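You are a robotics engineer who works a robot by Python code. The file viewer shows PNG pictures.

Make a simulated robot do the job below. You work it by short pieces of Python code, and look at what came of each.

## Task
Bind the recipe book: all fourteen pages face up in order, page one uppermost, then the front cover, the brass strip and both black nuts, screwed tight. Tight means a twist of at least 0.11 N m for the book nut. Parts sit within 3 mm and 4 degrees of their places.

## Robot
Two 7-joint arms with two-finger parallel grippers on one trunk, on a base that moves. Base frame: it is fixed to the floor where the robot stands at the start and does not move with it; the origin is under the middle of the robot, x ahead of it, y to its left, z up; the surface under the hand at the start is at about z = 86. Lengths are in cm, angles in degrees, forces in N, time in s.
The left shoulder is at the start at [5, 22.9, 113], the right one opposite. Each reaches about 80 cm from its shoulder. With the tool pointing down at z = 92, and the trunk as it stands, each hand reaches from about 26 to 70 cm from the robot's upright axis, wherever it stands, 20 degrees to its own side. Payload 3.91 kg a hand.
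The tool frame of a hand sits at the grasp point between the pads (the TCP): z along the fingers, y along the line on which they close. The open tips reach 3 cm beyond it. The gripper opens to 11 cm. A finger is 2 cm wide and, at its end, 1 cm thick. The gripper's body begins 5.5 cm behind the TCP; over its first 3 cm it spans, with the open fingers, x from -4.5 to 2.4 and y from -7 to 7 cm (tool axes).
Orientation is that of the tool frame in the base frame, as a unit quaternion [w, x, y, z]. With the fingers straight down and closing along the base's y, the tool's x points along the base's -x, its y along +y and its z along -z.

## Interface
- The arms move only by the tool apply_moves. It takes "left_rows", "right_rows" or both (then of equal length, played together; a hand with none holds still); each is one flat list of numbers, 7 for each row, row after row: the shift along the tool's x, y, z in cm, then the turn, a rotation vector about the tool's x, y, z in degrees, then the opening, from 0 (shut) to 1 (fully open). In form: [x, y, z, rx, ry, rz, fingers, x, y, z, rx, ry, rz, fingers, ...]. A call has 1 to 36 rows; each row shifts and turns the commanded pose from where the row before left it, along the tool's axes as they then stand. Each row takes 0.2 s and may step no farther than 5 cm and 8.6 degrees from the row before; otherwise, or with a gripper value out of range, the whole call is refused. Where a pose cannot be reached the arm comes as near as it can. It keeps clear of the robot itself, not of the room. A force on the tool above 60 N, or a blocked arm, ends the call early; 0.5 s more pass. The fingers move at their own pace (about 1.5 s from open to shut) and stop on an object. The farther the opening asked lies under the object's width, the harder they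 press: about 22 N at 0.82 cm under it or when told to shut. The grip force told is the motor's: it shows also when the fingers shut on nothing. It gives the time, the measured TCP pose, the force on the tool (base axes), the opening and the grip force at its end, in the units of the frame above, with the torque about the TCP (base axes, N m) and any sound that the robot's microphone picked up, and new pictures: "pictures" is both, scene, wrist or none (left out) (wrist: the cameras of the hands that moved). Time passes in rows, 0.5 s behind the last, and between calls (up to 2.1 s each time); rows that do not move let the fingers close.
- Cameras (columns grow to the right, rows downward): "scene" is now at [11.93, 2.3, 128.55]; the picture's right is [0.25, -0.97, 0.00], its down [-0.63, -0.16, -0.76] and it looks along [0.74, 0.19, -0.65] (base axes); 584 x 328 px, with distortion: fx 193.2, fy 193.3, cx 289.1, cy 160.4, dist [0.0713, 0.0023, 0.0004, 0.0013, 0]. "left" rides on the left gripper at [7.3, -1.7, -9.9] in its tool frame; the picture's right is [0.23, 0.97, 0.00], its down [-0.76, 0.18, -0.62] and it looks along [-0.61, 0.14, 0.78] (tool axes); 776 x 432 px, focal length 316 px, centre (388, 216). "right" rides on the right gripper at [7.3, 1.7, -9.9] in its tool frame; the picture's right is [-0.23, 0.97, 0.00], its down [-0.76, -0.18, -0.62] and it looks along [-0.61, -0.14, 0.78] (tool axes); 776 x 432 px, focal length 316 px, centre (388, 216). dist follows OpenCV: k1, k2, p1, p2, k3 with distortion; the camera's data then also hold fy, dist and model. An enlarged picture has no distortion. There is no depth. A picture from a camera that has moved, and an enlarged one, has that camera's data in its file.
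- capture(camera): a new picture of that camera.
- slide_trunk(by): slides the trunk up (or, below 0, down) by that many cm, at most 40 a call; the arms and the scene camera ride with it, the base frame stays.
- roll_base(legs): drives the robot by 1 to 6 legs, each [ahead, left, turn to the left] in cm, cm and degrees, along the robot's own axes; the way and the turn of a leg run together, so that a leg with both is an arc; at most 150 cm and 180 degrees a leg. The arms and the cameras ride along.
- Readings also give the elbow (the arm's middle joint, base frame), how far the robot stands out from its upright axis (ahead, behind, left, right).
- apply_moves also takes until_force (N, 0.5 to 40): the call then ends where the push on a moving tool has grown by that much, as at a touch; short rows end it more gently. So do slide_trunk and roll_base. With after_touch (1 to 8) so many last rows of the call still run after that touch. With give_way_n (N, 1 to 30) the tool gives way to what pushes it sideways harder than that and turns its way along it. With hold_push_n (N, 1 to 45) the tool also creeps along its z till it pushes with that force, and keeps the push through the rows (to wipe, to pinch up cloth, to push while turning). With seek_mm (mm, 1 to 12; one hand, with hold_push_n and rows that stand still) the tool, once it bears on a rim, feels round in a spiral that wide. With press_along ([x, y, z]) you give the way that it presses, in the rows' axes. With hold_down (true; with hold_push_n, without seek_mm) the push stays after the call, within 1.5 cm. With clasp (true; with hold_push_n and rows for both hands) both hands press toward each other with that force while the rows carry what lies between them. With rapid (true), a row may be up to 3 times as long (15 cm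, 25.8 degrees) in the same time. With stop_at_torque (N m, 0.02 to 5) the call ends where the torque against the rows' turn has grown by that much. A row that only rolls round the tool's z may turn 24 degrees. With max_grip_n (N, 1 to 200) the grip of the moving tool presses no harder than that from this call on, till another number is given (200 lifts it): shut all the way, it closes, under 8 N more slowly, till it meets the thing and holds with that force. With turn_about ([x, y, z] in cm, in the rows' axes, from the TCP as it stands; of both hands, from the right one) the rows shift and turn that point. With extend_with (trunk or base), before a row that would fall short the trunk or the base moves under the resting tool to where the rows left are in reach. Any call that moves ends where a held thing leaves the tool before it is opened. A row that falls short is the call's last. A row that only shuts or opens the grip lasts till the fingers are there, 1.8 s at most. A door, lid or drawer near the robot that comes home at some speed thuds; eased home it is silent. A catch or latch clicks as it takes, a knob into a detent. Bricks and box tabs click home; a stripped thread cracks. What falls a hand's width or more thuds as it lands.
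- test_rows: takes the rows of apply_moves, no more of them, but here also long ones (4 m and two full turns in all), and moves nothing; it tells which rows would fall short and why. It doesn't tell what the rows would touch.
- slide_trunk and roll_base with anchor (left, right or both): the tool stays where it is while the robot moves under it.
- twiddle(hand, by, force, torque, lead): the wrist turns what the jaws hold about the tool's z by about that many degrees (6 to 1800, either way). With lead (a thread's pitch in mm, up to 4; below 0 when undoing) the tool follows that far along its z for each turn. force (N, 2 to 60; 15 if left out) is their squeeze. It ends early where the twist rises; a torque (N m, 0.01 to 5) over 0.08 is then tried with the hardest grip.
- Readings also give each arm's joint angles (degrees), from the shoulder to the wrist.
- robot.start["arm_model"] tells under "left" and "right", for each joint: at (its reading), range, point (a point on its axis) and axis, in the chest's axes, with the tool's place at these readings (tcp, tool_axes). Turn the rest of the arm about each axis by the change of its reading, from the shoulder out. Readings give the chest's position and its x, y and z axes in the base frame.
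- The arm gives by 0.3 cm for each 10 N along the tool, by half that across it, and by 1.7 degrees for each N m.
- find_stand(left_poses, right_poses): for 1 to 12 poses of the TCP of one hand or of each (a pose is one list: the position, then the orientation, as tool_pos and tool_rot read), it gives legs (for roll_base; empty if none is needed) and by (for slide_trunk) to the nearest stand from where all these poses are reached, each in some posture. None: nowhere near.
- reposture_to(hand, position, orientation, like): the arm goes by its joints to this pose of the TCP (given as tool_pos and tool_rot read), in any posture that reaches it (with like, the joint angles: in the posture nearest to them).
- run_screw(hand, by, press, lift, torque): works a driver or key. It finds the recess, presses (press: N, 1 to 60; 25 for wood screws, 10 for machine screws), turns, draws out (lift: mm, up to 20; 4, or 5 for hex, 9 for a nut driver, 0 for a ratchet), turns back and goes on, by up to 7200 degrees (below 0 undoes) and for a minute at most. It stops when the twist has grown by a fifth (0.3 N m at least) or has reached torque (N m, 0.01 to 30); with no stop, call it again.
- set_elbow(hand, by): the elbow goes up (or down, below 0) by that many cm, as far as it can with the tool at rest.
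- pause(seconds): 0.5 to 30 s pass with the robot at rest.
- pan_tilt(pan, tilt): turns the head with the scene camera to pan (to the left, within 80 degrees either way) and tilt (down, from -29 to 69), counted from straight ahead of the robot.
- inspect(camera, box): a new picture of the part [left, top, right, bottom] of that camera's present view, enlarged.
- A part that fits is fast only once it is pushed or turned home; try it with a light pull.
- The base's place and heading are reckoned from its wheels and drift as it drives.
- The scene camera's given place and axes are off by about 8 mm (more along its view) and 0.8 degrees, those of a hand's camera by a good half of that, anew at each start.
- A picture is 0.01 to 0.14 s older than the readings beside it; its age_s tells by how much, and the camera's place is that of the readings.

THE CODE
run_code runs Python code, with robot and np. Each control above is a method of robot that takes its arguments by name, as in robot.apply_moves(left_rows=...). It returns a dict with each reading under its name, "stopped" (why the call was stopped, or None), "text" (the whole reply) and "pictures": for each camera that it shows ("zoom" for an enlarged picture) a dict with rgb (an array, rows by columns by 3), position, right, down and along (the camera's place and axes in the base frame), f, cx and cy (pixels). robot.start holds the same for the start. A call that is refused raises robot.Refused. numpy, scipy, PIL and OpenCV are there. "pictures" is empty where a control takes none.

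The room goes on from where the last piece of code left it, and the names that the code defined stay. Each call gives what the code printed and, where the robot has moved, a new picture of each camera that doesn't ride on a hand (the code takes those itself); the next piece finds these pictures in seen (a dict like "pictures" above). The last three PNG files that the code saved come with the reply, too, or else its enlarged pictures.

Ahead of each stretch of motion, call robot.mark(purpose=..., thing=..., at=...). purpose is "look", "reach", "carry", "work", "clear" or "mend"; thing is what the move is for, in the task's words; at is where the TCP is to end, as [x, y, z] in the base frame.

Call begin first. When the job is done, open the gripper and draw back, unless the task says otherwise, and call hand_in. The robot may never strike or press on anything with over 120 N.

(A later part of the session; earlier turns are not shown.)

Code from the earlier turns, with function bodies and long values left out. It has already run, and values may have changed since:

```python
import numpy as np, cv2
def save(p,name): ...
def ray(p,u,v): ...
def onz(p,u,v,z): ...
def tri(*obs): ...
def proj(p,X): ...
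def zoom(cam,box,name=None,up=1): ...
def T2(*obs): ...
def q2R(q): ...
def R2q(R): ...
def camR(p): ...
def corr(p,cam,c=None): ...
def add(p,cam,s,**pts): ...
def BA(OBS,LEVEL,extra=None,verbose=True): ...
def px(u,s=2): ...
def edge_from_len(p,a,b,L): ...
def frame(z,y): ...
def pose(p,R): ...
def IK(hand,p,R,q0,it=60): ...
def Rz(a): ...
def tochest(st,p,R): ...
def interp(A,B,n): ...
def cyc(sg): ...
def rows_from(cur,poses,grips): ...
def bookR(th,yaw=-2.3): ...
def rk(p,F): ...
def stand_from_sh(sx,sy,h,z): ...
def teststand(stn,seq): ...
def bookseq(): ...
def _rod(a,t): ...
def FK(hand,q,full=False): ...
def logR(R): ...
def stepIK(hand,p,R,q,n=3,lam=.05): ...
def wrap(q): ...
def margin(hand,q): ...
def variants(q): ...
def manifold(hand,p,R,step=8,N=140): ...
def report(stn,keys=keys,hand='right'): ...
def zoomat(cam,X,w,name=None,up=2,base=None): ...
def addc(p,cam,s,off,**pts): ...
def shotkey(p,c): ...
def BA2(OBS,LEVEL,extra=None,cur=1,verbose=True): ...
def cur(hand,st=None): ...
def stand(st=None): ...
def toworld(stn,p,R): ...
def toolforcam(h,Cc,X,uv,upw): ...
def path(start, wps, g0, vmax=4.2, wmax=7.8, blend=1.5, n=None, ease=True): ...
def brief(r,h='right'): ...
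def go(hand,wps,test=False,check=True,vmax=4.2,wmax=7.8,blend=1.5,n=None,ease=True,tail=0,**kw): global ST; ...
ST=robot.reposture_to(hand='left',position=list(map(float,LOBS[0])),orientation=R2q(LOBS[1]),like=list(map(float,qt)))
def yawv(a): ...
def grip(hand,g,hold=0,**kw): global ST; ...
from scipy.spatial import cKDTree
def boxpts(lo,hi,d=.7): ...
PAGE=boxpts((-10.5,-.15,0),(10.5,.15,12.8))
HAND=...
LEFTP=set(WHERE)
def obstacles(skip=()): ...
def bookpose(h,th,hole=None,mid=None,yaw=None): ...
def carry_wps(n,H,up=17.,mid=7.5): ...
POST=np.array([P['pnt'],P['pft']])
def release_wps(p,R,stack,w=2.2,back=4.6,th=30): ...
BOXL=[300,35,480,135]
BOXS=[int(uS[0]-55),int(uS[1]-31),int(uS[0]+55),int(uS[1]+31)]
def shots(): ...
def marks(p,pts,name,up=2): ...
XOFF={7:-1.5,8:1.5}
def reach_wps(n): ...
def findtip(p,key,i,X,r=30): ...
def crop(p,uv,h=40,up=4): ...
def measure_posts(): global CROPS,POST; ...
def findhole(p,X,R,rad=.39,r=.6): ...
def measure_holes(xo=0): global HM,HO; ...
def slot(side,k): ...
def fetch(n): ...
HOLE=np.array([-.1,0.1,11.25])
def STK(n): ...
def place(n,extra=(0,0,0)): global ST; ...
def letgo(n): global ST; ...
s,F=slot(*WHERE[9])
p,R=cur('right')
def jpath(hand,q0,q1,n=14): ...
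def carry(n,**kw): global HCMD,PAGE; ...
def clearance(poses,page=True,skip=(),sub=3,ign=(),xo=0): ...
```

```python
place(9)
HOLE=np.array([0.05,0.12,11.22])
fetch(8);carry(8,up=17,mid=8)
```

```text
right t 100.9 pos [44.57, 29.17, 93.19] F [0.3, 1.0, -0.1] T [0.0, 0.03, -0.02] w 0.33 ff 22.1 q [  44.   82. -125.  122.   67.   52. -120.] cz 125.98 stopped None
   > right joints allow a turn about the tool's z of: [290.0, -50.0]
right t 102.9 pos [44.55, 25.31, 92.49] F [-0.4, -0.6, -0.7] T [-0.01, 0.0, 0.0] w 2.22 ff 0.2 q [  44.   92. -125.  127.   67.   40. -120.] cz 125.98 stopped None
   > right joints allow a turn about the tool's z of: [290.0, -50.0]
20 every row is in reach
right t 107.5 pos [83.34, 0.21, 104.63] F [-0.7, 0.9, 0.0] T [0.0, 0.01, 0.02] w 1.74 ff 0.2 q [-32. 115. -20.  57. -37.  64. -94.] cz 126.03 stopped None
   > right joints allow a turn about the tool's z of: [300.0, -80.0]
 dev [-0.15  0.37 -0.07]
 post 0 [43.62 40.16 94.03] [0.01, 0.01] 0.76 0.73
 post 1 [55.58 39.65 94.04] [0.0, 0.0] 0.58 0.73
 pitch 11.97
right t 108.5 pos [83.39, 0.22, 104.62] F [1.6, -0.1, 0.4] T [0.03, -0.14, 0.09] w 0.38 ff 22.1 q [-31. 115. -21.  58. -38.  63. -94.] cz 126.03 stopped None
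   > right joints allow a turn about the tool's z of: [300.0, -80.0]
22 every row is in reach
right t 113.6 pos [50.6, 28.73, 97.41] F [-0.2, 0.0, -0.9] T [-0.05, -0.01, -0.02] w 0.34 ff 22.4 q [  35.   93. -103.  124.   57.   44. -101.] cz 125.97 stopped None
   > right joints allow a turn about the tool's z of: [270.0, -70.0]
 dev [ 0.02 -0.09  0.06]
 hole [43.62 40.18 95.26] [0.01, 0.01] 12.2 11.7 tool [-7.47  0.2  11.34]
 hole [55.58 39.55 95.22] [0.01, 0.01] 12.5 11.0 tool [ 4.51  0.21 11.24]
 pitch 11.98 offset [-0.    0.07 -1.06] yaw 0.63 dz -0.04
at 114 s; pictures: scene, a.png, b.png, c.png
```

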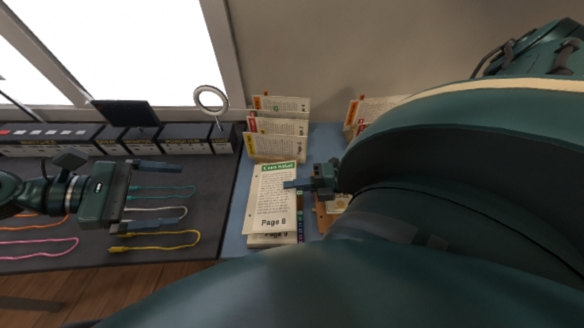

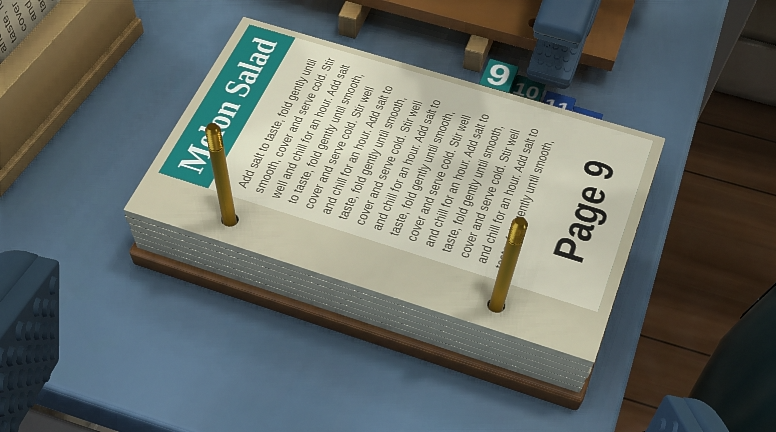

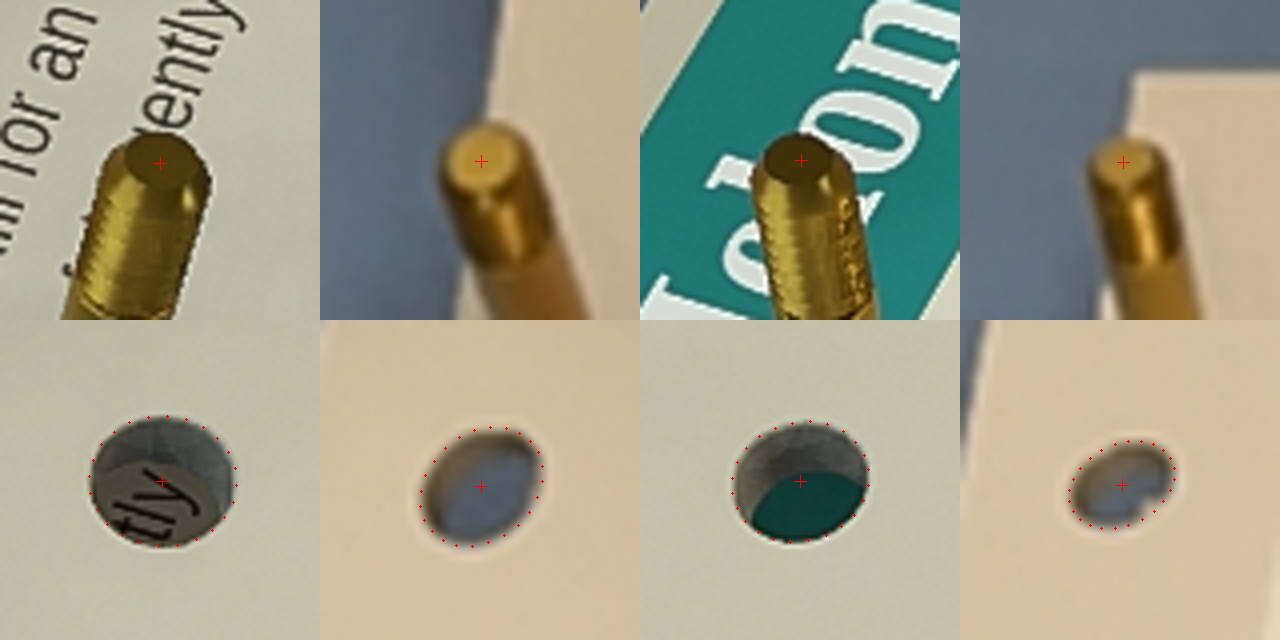

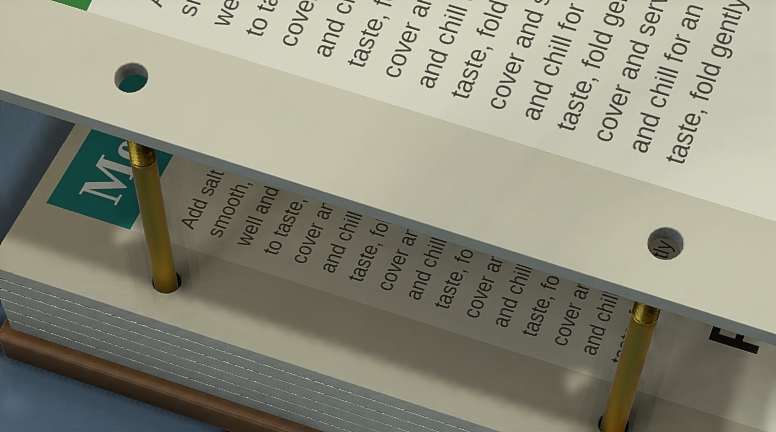

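```python
place(8)
fetch(7);carry(7,up=17,mid=7.5)
```

```text
right t 116.1 pos [50.74, 28.87, 93.08] F [0.5, -0.1, -0.6] T [-0.02, -0.01, 0.02] w 0.34 ff 22.0 q [  32.   86. -104.  115.   58.   48. -103.] cz 125.97 stopped None
   > right joints allow a turn about the tool's z of: [270.0, -70.0]
right t 118.1 pos [50.63, 25.01, 92.85] F [0.1, -0.2, -0.4] T [-0.01, -0.03, 0.03] w 2.24 ff 0.1 q [  32.   95. -103.  120.   55.   38. -100.] cz 125.97 stopped None
   > right joints allow a turn about the tool's z of: [270.0, -70.0]
19 every row is in reach
right t 122.5 pos [77.69, 31.59, 101.91] F [-0.4, -0.4, -0.7] T [-0.01, -0.01, -0.01] w 1.7 ff 0.0 q [-56. 136.  16.  78. -49.  54. -34.] cz 126.02 stopped None
   > right joints allow a turn about the tool's z of: [220.0, -140.0]
 dev [-0.07  0.1  -0.15]
 post 0 [43.62 40.16 94.03] [0.01, 0.01] 0.77 0.67
 post 1 [55.58 39.65 94.04] [0.0, 0.0] 0.61 0.69
 pitch 11.97
right t 123.3 pos [77.67, 31.59, 101.91] F [-0.4, -0.3, 0.5] T [0.03, 0.04, 0.05] w 0.34 ff 21.9 q [-56. 135.  16.  77. -49.  55. -34.] cz 126.02 stopped None
   > right joints allow a turn about the tool's z of: [220.0, -140.0]
21 every row is in reach
right t 128.0 pos [47.64, 28.93, 97.48] F [1.0, -0.2, -0.7] T [-0.08, -0.01, -0.01] w 0.33 ff 22.0 q [  76.   95. -146.  127.   57.   42. -106.] cz 126.02 stopped None
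   > right joints allow a turn about the tool's z of: [280.0, -60.0]
 dev [ 0.05 -0.02  0.13]
 hole [43.63 40.05 95.38] [0.0, 0.0] 12.4 10.7 tool [-4.38  0.13 11.18]
 hole [55.6  39.6  95.35] [0.0, 0.0] 12.7 10.8 tool [ 7.59  0.14 11.14]
 pitch 11.97 offset [-0.01  0.11 -1.18] yaw -0.25 dz -0.03
at 128 s; pictures: scene, a.png, b.png, c.png
```

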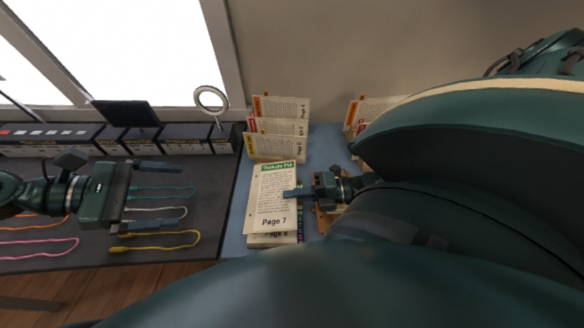

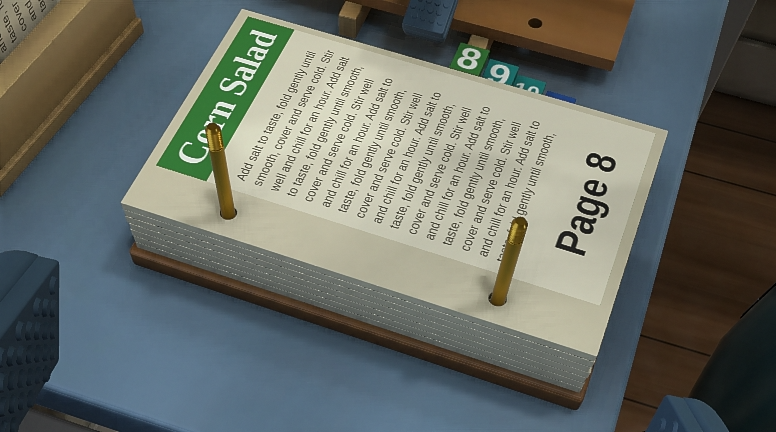

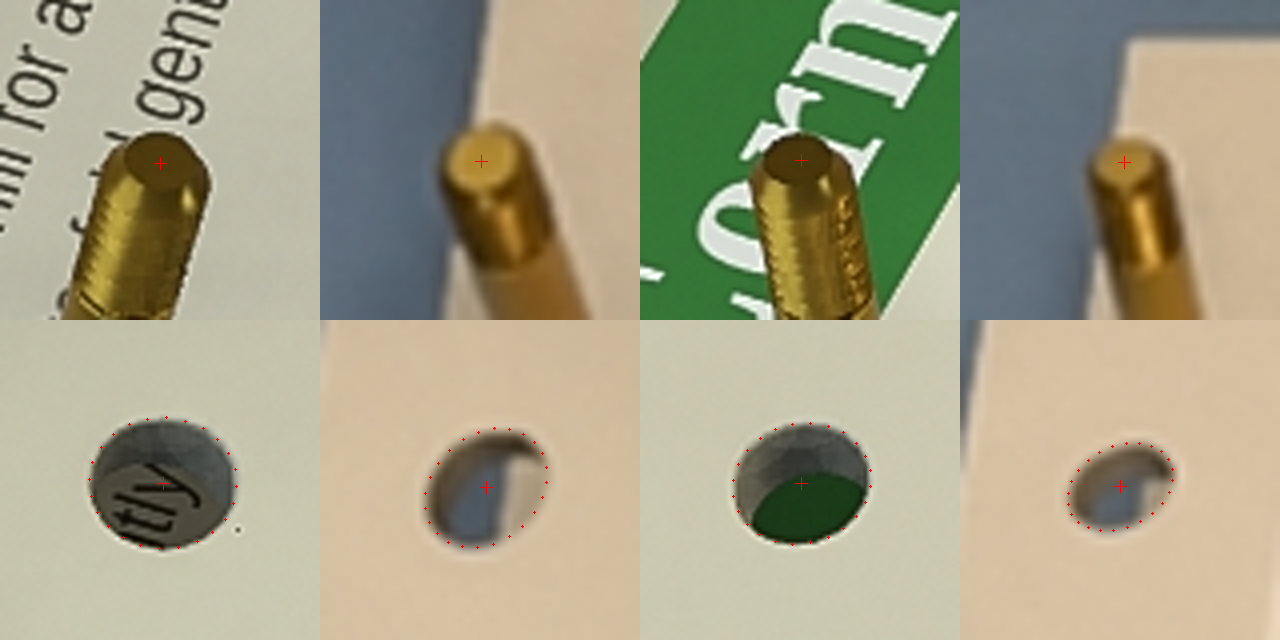

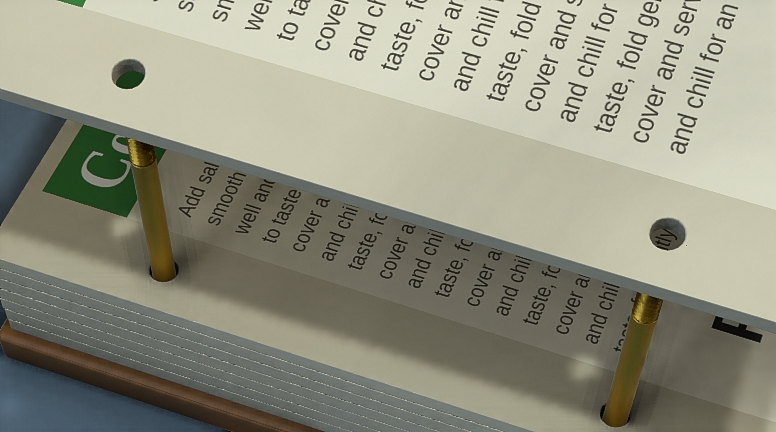

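```python
place(7)
fetch(6);carry(6,up=8,mid=6)
```

```text
right t 130.5 pos [47.57, 29.03, 92.94] F [-0.2, 0.1, -0.6] T [0.01, 0.0, 0.09] w 0.33 ff 22.1 q [  55.   83. -132.  119.   65.   51. -114.] cz 125.87 stopped None
   > right joints allow a turn about the tool's z of: [280.0, -60.0]
right t 132.6 pos [47.6, 25.23, 93.31] F [0.2, -0.1, -0.2] T [-0.02, 0.03, -0.01] w 2.26 ff 0.1 q [  51.   95. -126.  125.   59.   37. -109.] cz 126.25 stopped None
   > right joints allow a turn about the tool's z of: [280.0, -60.0]
20 every row is in reach
right t 137.2 pos [68.42, -3.12, 100.03] F [0.0, 0.0, -0.4] T [0.01, 0.0, -0.02] w 1.76 ff 0.0 q [  4. 124. -65.  98. -42.  38. -90.] cz 126.01 stopped None
   > right joints allow a turn about the tool's z of: [330.0, -90.0]
 dev [-0.26 -0.13 -0.23]
 post 0 [43.63 40.16 94.01] [0.01, 0.01] 0.72 0.6
 post 1 [55.57 39.63 93.99] [0.04, 0.04] 0.62 0.68
 pitch 11.96
right t 138.0 pos [68.6, -3.12, 100.02] F [2.6, 0.0, -0.1] T [0.05, -0.24, 0.09] w 0.34 ff 22.3 q [  4. 124. -65.  98. -42.  37. -90.] cz 126.01 stopped None
   > right joints allow a turn about the tool's z of: [330.0, -90.0]
20 every row is in reach
right t 142.5 pos [49.02, 28.84, 97.69] F [-1.0, -0.5, -1.3] T [-0.03, 0.05, -0.01] w 0.35 ff 21.7 q [  41.   94. -111.  126.   59.   44. -105.] cz 126.05 stopped None
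   > right joints allow a turn about the tool's z of: [270.0, -60.0]
 dev [-0.04 -0.04  0.37]
 hole [43.71 40.13 95.6 ] [0.0, 0.0] 12.1 10.8 tool [-5.77  0.13 11.25]
 hole [55.68 39.55 95.5 ] [0.0, 0.0] 12.4 10.6 tool [ 6.2   0.15 11.19]
 pitch 11.98 offset [-0.09  0.08 -1.41] yaw 0.23 dz -0.1
at 143 s; pictures: scene, a.png, b.png, c.png
```

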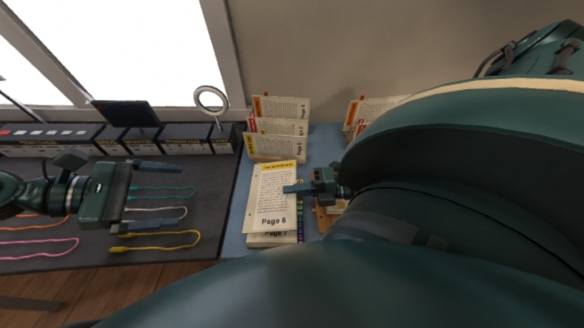

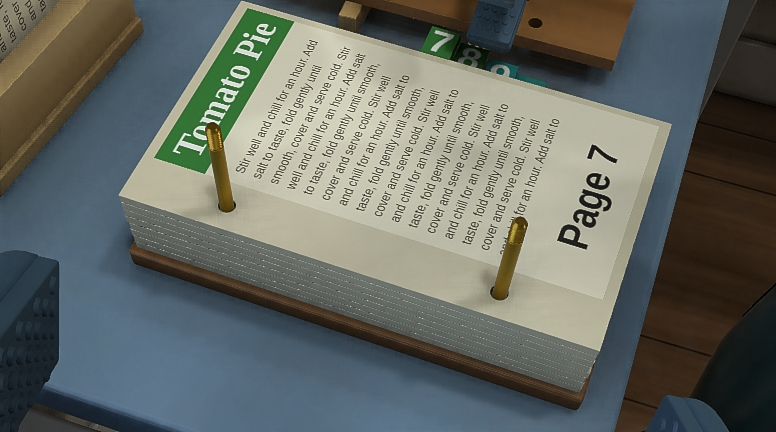

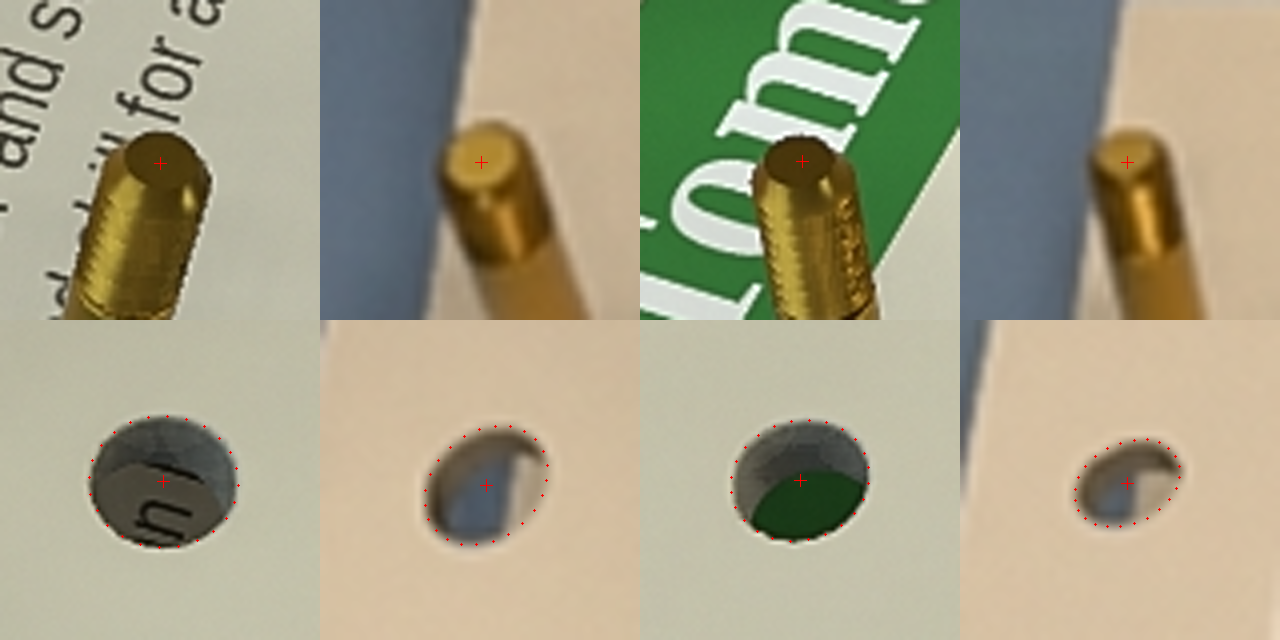

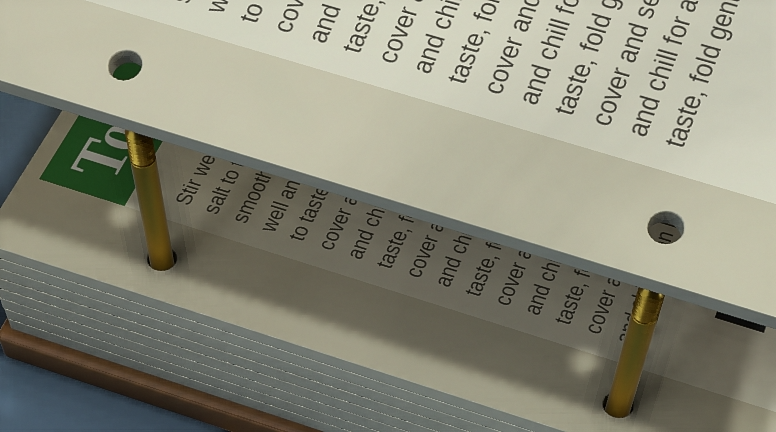

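```python
_obs0=obstacles
def obstacles(skip=()):
    O=_obs0(skip);n=max(LEFTP) if LEFTP else 0
    O['stack']=boxpts((38.7,28,86.5),(60.2,41.4,STK(n)-.1));return O
place(6)
def fetch(n):
    w=reach_wps(n);ps=go('right',w,test=True);cl=clearance([cur('right')]+ps,page=False)
    bad={k:v for k,v in cl.items() if v[0]<1.5 and v[1]<len(ps)-2.6 and k[1]!='cover' and v[1]>1.2}
    if bad: raise RuntimeError(str(cl))
    robot.mark(purpose='reach',thing=f'page {n}',at=list(map(float,w[-1][0])))
    go('right',w);print(' dev',cur('right')[0]-w[-1][0])
    if np.linalg.norm(ST['right_wrist_force'])>3.5 or ST['stopped']: raise RuntimeError('force at slot')
    measure_posts()
    grip('right',0.)
    if not .2<ST['right_gripper_width']<.55: raise RuntimeError('width')
fetch(5)
H=bookpose(95.3,10)
for up,mid in ((9,6),(11,6),(13,6)):
    w=carry_wps(5,H,up,mid);ps=go('right',w,test=True);print(clearance([cur('right')]+ps,skip=(5,)))
```

```text
right t 145.0 pos [48.8, 29.01, 93.06] F [-0.1, -2.5, 0.7] T [0.07, 0.03, 0.12] w 0.35 ff 21.5 q [  38.   85. -113.  117.   61.   49. -108.] cz 126.05 stopped None
   > right joints allow a turn about the tool's z of: [280.0, -60.0]
right t 147.0 pos [48.59, 25.13, 93.58] F [0.6, 0.2, -0.3] T [0.0, -0.01, -0.02] w 2.25 ff 0.0 q [  38.   96. -112.  125.   60.   37. -108.] cz 126.05 stopped None
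   > right joints allow a turn about the tool's z of: [280.0, -60.0]
19 every row is in reach
right t 151.3 pos [69.01, 34.49, 99.43] F [-0.4, 1.1, 0.0] T [0.0, 0.01, 0.02] w 1.71 ff 0.1 q [-52. 138.  15.  97. -58.  45. -15.] cz 126.04 stopped None
   > right joints allow a turn about the tool's z of: [190.0, -160.0]
 dev [-0.07  0.18  0.03]
 post 0 [43.62 40.17 93.99] [0.02, 0.02] 0.76 0.53
 post 1 [55.57 39.63 93.98] [0.04, 0.04] 0.5 0.62
 pitch 11.97
right t 151.8 pos [69.02, 34.49, 99.44] F [-0.3, 0.1, -0.6] T [0.0, 0.01, -0.01] w 0.34 ff 22.1 q [-52. 138.  15.  97. -58.  45. -15.] cz 126.04 stopped None
   > right joints allow a turn about the tool's z of: [190.0, -160.0]
19 every row is in reach
{('hand', 'p2'): (3.5, 0.3), ('page', 'rackL'): (0.1, 1.3), ('page', 'posts'): (1.3, 19.0)}
19 every row is in reach
{('hand', 'p2'): (3.5, 0.3), ('page', 'rackL'): (0.2, 0.3), ('page', 'posts'): (1.3, 19.0)}
20 every row is in reach
{('hand', 'p2'): (3.5, 0.3), ('page', 'rackL'): (0.2, 1.3), ('page', 'posts'): (1.3, 20.0)}
at 152 s; pictures: scene, a.png
```

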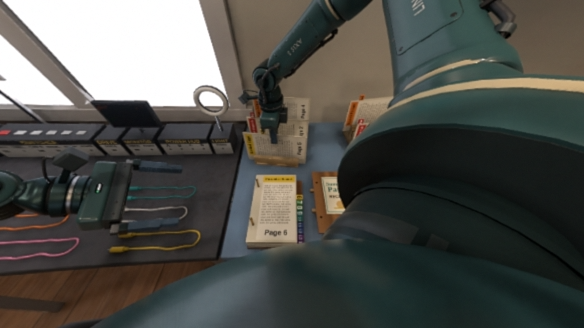

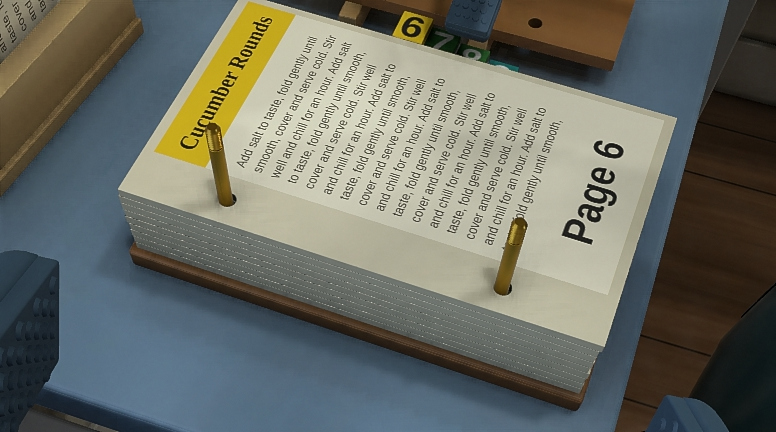

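```python
carry(5,up=9.5,mid=6)
```

```text
19 every row is in reach
right t 156.1 pos [49.09, 28.83, 97.33] F [0.1, -0.1, -0.1] T [-0.03, 0.01, 0.02] w 0.36 ff 22.4 q [  64.   94. -134.  125.   57.   42. -104.] cz 126.0 stopped None
   > right joints allow a turn about the tool's z of: [270.0, -70.0]
 dev [ 0.04 -0.06  0.03]
 hole [43.39 40.33 95.09] [0.0, 0.0] 12.4 11.7 tool [-6.17  0.16 11.47]
 hole [55.36 39.83 95.1 ] [0.0, 0.0] 12.1 11.0 tool [ 5.81  0.18 11.47]
 pitch 11.98 offset [ 0.22 -0.15 -0.96] yaw -0.24 dz 0.0
at 156 s; pictures: scene, b.png, c.png
```

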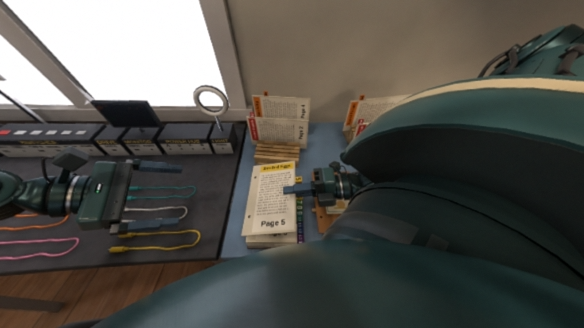

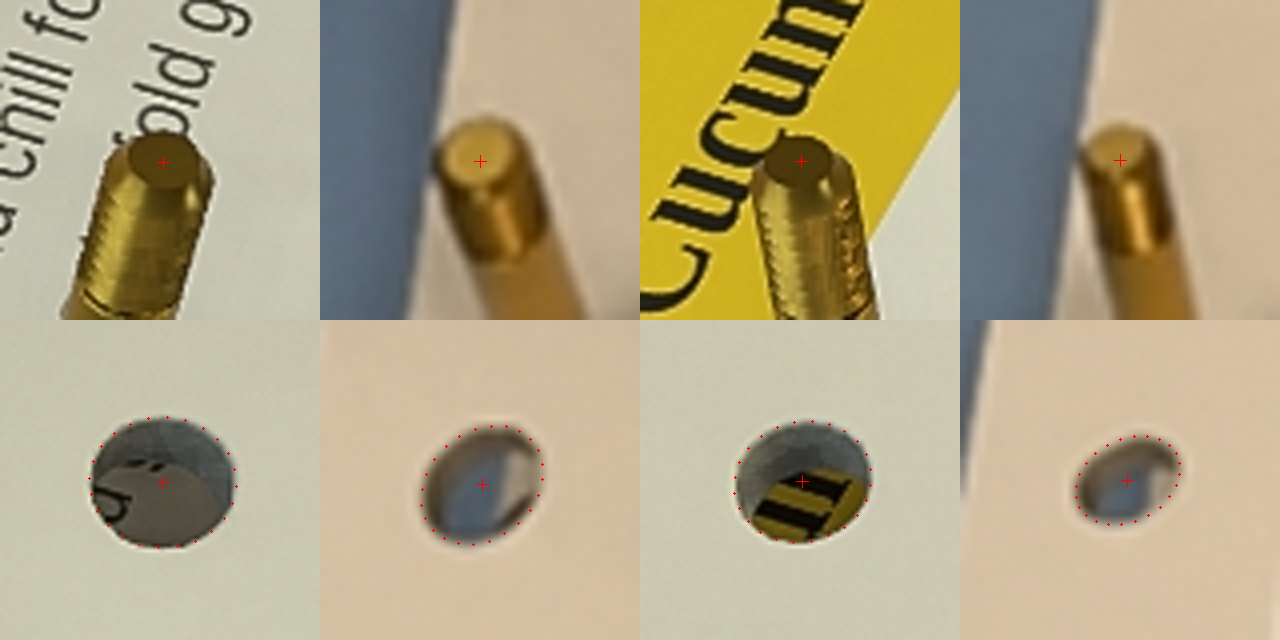

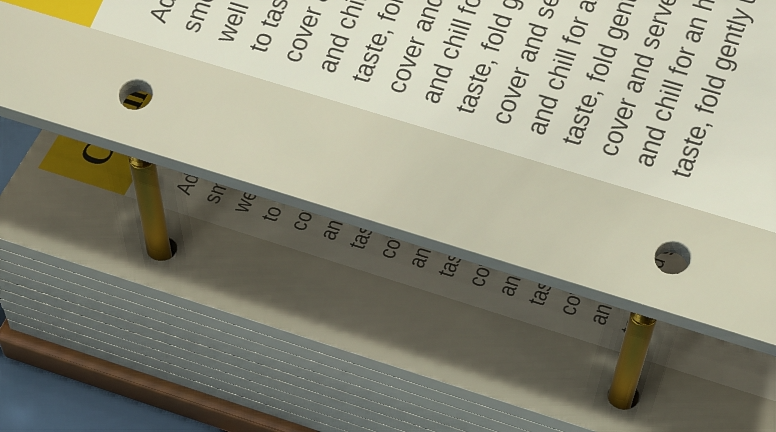

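```python
place(5)
fetch(4);carry(4,up=14.5,mid=7.5)
```

```text
right t 157.8 pos [49.3, 28.67, 95.65] F [-0.8, 0.0, -0.1] T [0.05, 0.0, 0.02] w 0.36 ff 22.3 q [  63.   90. -134.  122.   58.   46. -105.] cz 126.0 stopped stopped in row 6 (right hand): the force on the tool changed by as much as was asked; the commanded pose now lies on the row's line, as far along as the tool got
   > right joints allow a turn about the tool's z of: [270.0, -60.0]
   > stopped in row 6 (right hand): the force on the tool changed by as much as was asked; the commanded pose now lies on the row's line, as far along as the tool got
Traceback (most recent call last):
  File "code55", line 2, in <module>
    place(5)
    ~~~~~^^^
  File "code41", line 15, in place
    if ST['stopped'] or abs(ST['right_tool_pos'][2]-zend)>.4 or np.linalg.norm(ST['right_wrist_force'])>5: raise RuntimeError('not down')
                                                                                                           ^^^^^^^^^^^^^^^^^^^^^^^^^^^^^^
RuntimeError: not down
at 158 s; pictures: scene
```

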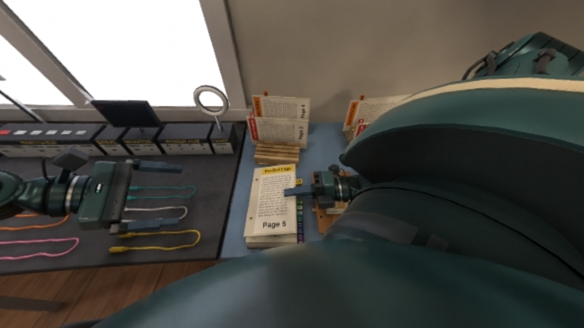

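```python
a=zoom('left',BOXL,'a.png',2);b=zoom('scene',BOXS,'b.png',2)
```

```text
at 158 s; pictures: a.png, b.png
```

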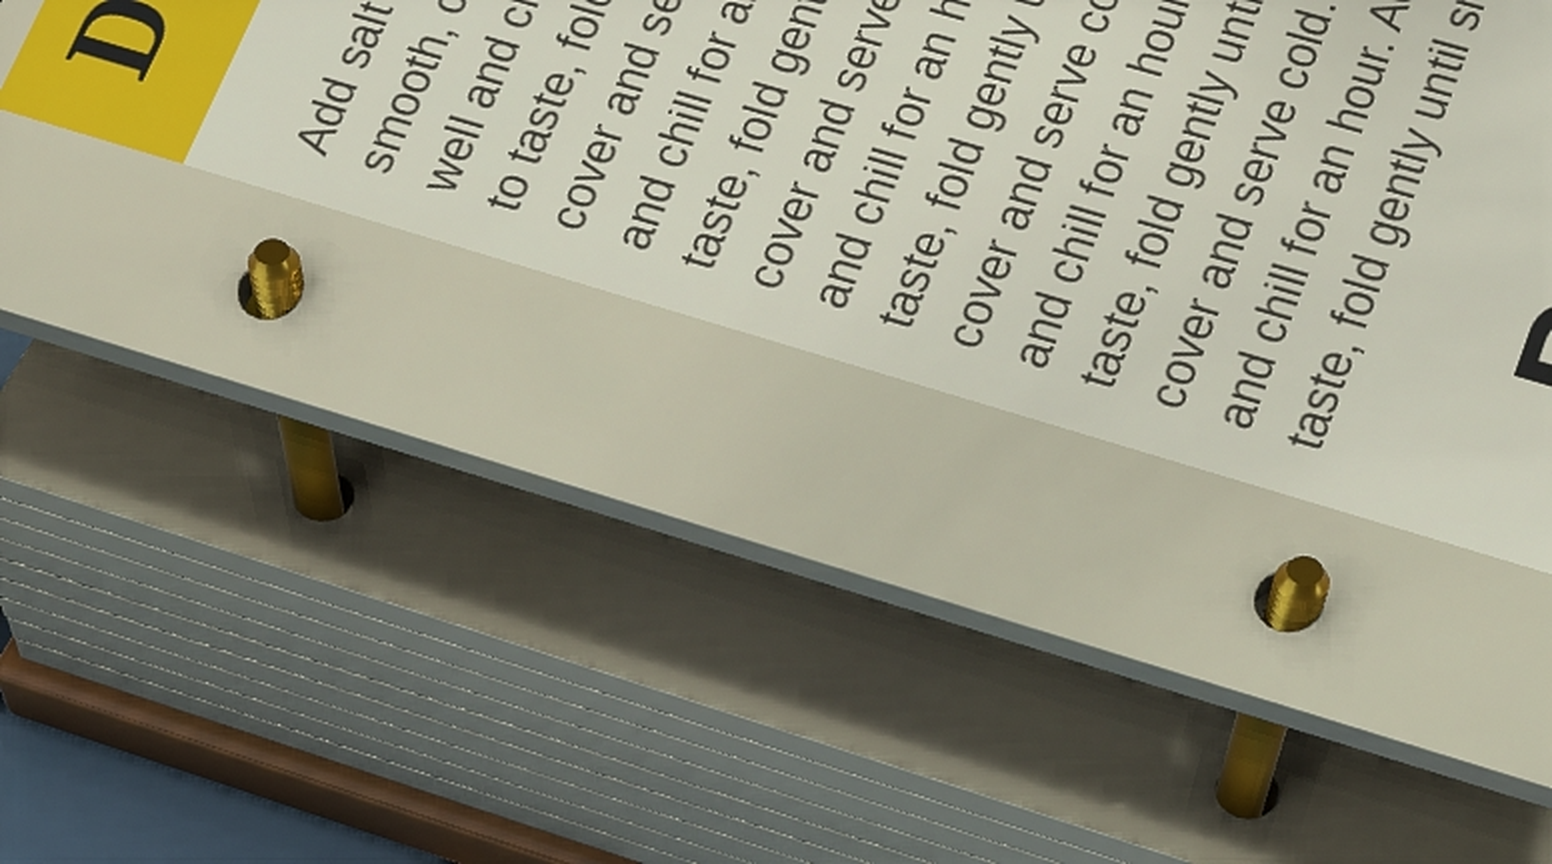

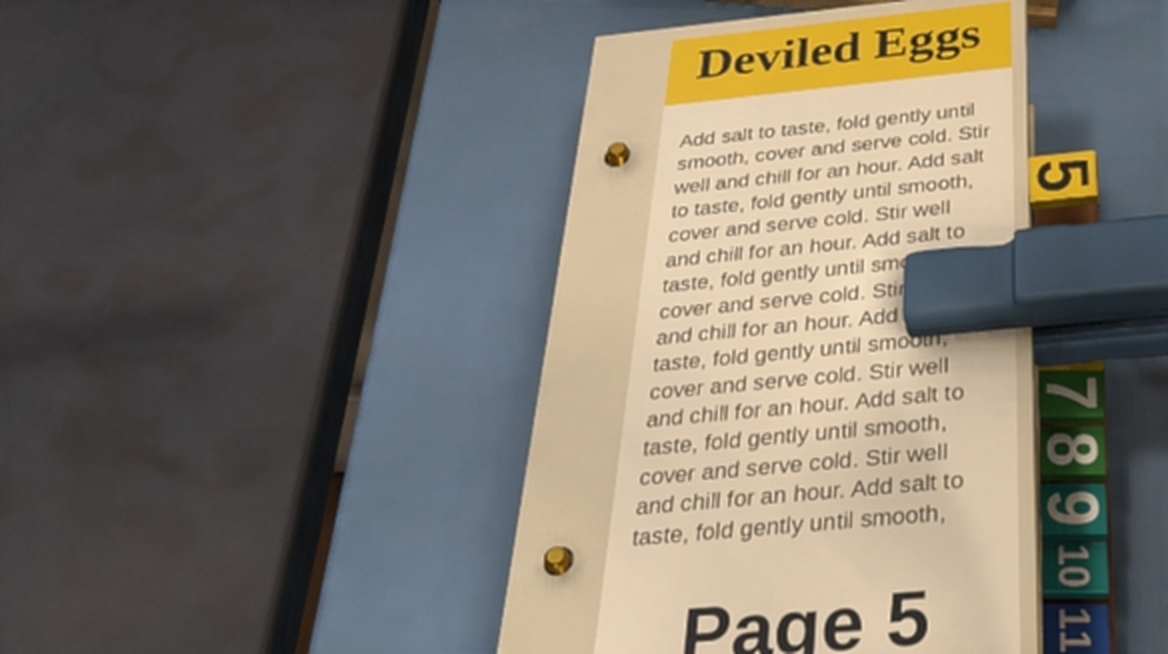

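```python
def finish(n,shift=(0,0)):
    p,R=cur('right');zend=max(93.0,STK(n)+3.05)
    q=np.array([p[0]+shift[0],p[1]+shift[1],zend])
    robot.mark(purpose='carry',thing=f'page {n}',at=list(map(float,q)))
    go('right',[(np.array([q[0],q[1],p[2]-.3]),R,0),(q,R,0)],vmax=.5,blend=0,ease=False,until_force=6)
    if ST['stopped']: raise RuntimeError('not down')
    letgo(n)
finish(5,(-.07,0))
fetch(4);carry(4,up=14.5,mid=7.5)
```

```text
right t 159.3 pos [49.43, 28.73, 93.55] F [-0.2, 1.7, 0.2] T [0.0, 0.05, -0.06] w 0.36 ff 22.2 q [  55.   86. -129.  118.   61.   50. -108.] cz 125.88 stopped None
   > right joints allow a turn about the tool's z of: [280.0, -60.0]
right t 161.6 pos [49.23, 24.76, 94.05] F [0.0, -0.3, 0.9] T [0.0, 0.02, -0.01] w 2.25 ff 0.0 q [  49.   98. -121.  124.   54.   36. -102.] cz 125.98 stopped None
   > right joints allow a turn about the tool's z of: [270.0, -70.0]
19 every row is in reach
right t 165.9 pos [83.48, 30.05, 103.76] F [-0.3, 1.1, -0.8] T [-0.01, -0.04, 0.02] w 1.77 ff 0.1 q [-62. 138.  17.  59. -40.  63. -48.] cz 126.06 stopped None
   > right joints allow a turn about the tool's z of: [230.0, -130.0]
 dev [-0.13 -0.04 -0.08]
 post 0 [43.61 40.16 93.99] [0.03, 0.03] 0.84 0.5
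 post 1 [55.58 39.64 94.02] [0.02, 0.02] 0.53 0.62
 pitch 11.98
right t 166.6 pos [83.49, 30.04, 103.74] F [0.3, -0.5, -0.2] T [0.02, -0.04, 0.04] w 0.35 ff 21.5 q [-62. 138.  17.  59. -40.  63. -48.] cz 126.06 stopped None
   > right joints allow a turn about the tool's z of: [230.0, -130.0]
20 every row is in reach
right t 171.1 pos [47.27, 28.85, 97.17] F [-0.2, 0.0, -0.7] T [-0.01, 0.04, -0.02] w 0.31 ff 21.8 q [  64.   93. -136.  127.   59.   43. -109.] cz 126.04 stopped None
   > right joints allow a turn about the tool's z of: [280.0, -60.0]
 dev [ 0.2  -0.12 -0.15]
 hole [43.75 40.02 94.99] [0.0, 0.0] 12.5 10.4 tool [-3.97  0.11 11.23]
 hole [55.72 39.53 95.  ] [0.01, 0.01] 12.2 10.4 tool [ 8.01  0.15 11.22]
 pitch 11.98 offset [-0.14  0.15 -0.84] yaw -0.11 dz 0.01
at 171 s; pictures: scene, a.png, b.png, c.png
```

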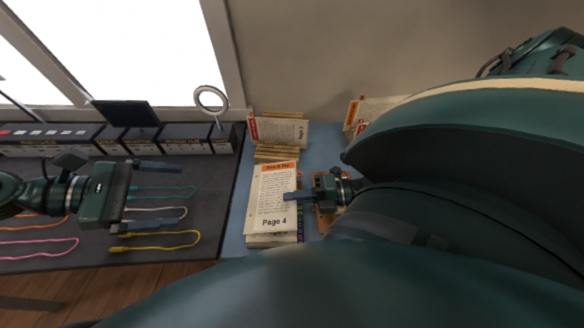

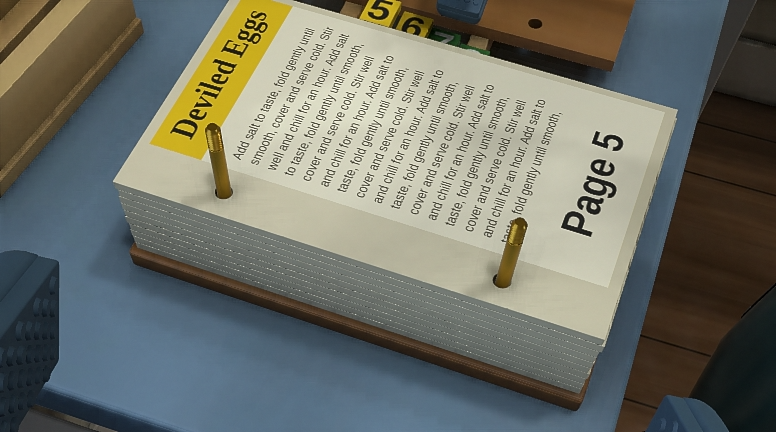

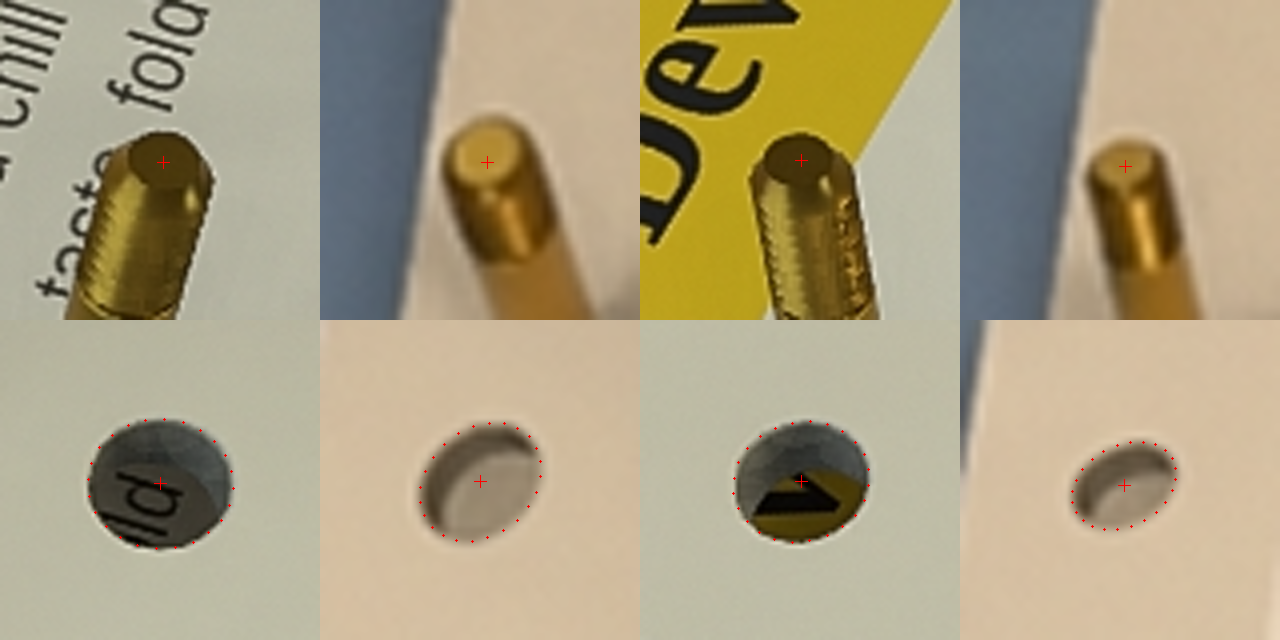

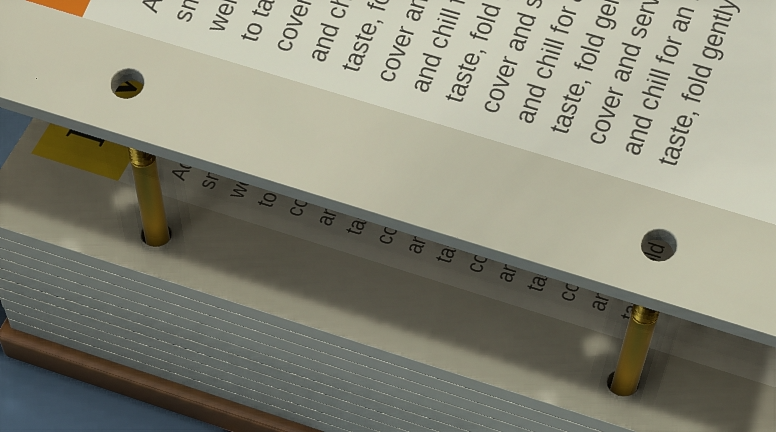

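```python
def place(n,extra=(0,0,0)):
    global ST
    dl,dy=HM;dl=dl+extra;p,R=cur('right');gap=-dl[2]
    hm=HO.mean(0);M=Rz(dy if abs(dy)>.2 else 0);p1=hm+M@(p-hm)+[dl[0],dl[1],0];R1=M@R
    zend=max(93.0,STK(n)+2.95)
    robot.mark(purpose='carry',thing=f'page {n}',at=[float(p1[0]),float(p1[1]),zend])
    z1=p[2]-gap+.55;zs=[z1,z1-.25,z1-.55,z1-.9]
    while zs[-1]>zend+.01: zs.append(max(zend,zs[-1]-.5))
    ps=[(np.array([p1[0],p1[1],z]),R1) for z in zs];rows=rows_from((p,R),ps,0.)
    t=robot.test_rows(right_rows=rows)['text']
    if 'every row' not in t: raise RuntimeError(t)
    ST=robot.apply_moves(right_rows=rows,until_force=5.5);brief(ST)
    if ST['stopped'] or abs(ST['right_tool_pos'][2]-zend)>.4 or np.linalg.norm(ST['right_wrist_force'])>5: raise RuntimeError('not down')
    letgo(n)
place(4)
fetch(3);carry(3,up=14.5,mid=7.5)
```

```text
right t 173.3 pos [47.12, 29.03, 94.06] F [0.8, -0.4, -1.0] T [-0.01, 0.03, 0.01] w 0.31 ff 21.4 q [  51.   86. -127.  122.   64.   49. -113.] cz 125.81 stopped None
   > right joints allow a turn about the tool's z of: [280.0, -60.0]
right t 175.5 pos [46.85, 25.23, 94.4] F [-0.9, 0.6, 1.1] T [0.0, 0.0, -0.01] w 2.24 ff 0.1 q [  50.   97. -125.  127.   59.   36. -109.] cz 126.31 stopped None
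   > right joints allow a turn about the tool's z of: [280.0, -60.0]
20 every row is in reach
right t 179.9 pos [80.45, -2.11, 103.86] F [0.0, 0.1, -0.3] T [-0.04, 0.02, 0.04] w 1.78 ff 0.0 q [-16. 113. -34.  66. -42.  60. -93.] cz 126.03 stopped None
   > right joints allow a turn about the tool's z of: [310.0, -80.0]
 dev [-0.18 -0.19  0.05]
 post 0 [43.61 40.17 94.02] [0.02, 0.02] 0.76 0.5
 post 1 [55.58 39.65 94.05] [0.01, 0.01] 0.4 0.58
 pitch 11.98
right t 180.6 pos [80.5, -2.09, 103.86] F [1.3, 1.6, 0.2] T [0.01, -0.12, 0.08] w 0.35 ff 21.9 q [-16. 113. -34.  66. -42.  60. -93.] cz 126.03 stopped None
   > right joints allow a turn about the tool's z of: [310.0, -80.0]
21 every row is in reach
right t 185.3 pos [49.06, 29.14, 97.57] F [0.3, 0.5, -0.5] T [-0.01, 0.0, 0.0] w 0.35 ff 22.0 q [  40.   93. -110.  126.   60.   44. -106.] cz 126.01 stopped None
   > right joints allow a turn about the tool's z of: [270.0, -60.0]
 dev [-0.01  0.25  0.22]
 hole [43.99 40.62 95.47] [0.0, 0.0] 12.0 11.7 tool [-5.6   0.13 11.42]
 hole [55.95 40.   95.47] [0.0, 0.0] 12.3 11.3 tool [ 6.37  0.13 11.37]
 pitch 11.97 offset [-0.37 -0.37 -1.28] yaw 0.45 dz 0.0
at 185 s; pictures: scene, a.png, b.png, c.png
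```

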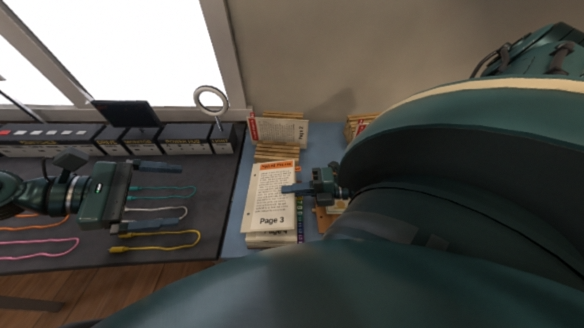

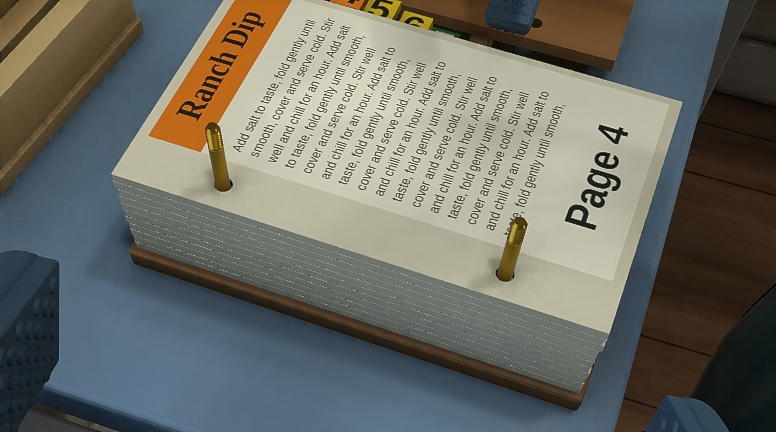

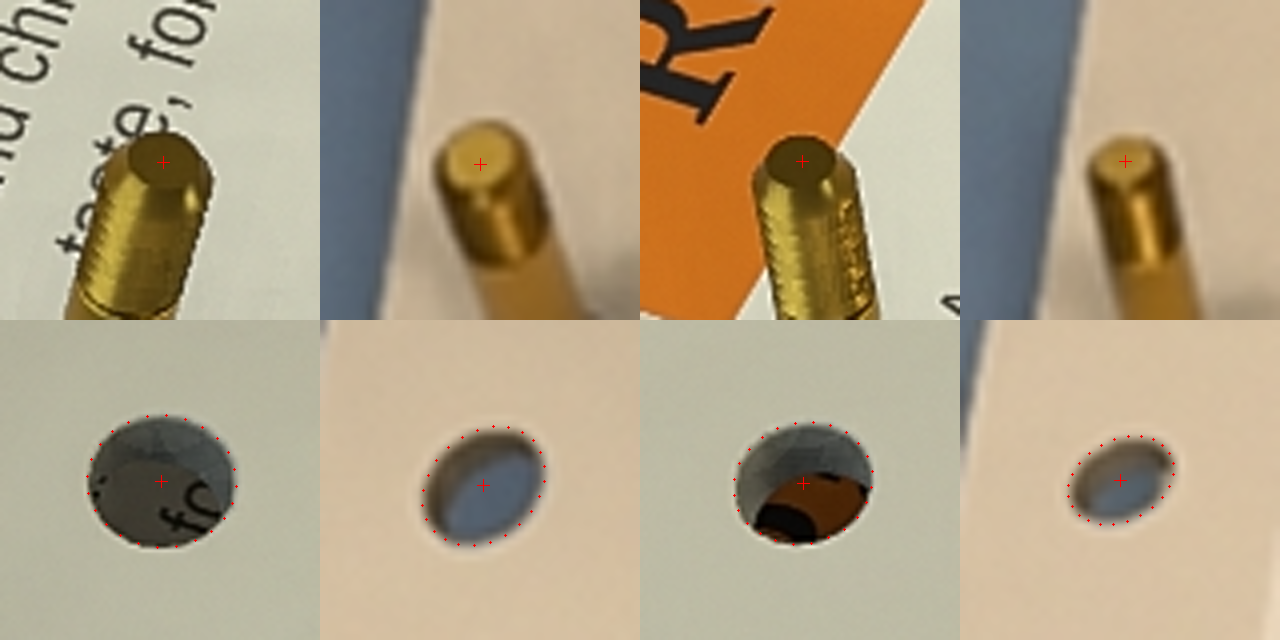

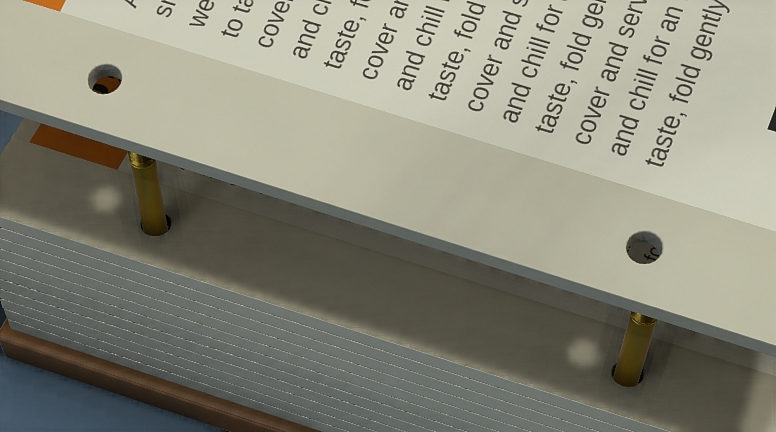

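```python
place(3)
fetch(2);carry(2,up=9.5,mid=6)
```

```text
right t 187.4 pos [48.86, 28.81, 94.16] F [0.3, -0.1, 0.4] T [-0.01, 0.02, 0.0] w 0.35 ff 21.5 q [  38.   87. -111.  120.   60.   48. -108.] cz 126.0 stopped None
   > right joints allow a turn about the tool's z of: [280.0, -60.0]
right t 189.7 pos [48.76, 24.83, 94.84] F [0.4, -0.8, 1.4] T [0.0, -0.02, 0.0] w 2.22 ff 0.0 q [  37.   98. -110.  126.   57.   36. -104.] cz 126.0 stopped None
   > right joints allow a turn about the tool's z of: [280.0, -70.0]
19 every row is in reach
right t 194.0 pos [75.05, 33.47, 101.44] F [0.7, 0.1, 0.0] T [0.03, 0.03, 0.01] w 1.68 ff 0.0 q [-55. 136.  18.  84. -53.  53. -27.] cz 126.02 stopped None
   > right joints allow a turn about the tool's z of: [210.0, -150.0]
 dev [0.04 0.05 0.26]
 post 0 [43.63 40.16 94.  ] [0.01, 0.01] 0.6 0.48
 post 1 [55.58 39.62 93.98] [0.04, 0.04] 0.3 0.6
 pitch 11.97
right t 194.5 pos [75.01, 33.48, 101.44] F [0.7, 0.1, 0.3] T [0.05, 0.01, 0.01] w 0.36 ff 21.5 q [-55. 136.  18.  84. -53.  53. -27.] cz 126.01 stopped None
   > right joints allow a turn about the tool's z of: [210.0, -150.0]
19 every row is in reach
right t 198.8 pos [48.98, 28.71, 97.03] F [-0.1, -0.3, -1.0] T [-0.08, -0.02, -0.03] w 0.35 ff 22.2 q [  66.   93. -136.  125.   57.   43. -105.] cz 126.01 stopped None
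   > right joints allow a turn about the tool's z of: [270.0, -60.0]
 dev [-0.08 -0.16 -0.27]
 hole [43.51 40.52 94.78] [0.0, 0.0] 12.5 12.0 tool [-5.95  0.09 11.79]
 hole [55.47 40.02 94.83] [0.01, 0.01] 12.4 11.7 tool [ 6.02  0.12 11.77]
 pitch 11.97 offset [ 0.12 -0.35 -0.67] yaw -0.21 dz 0.05
at 199 s; pictures: scene, a.png, b.png, c.png
```

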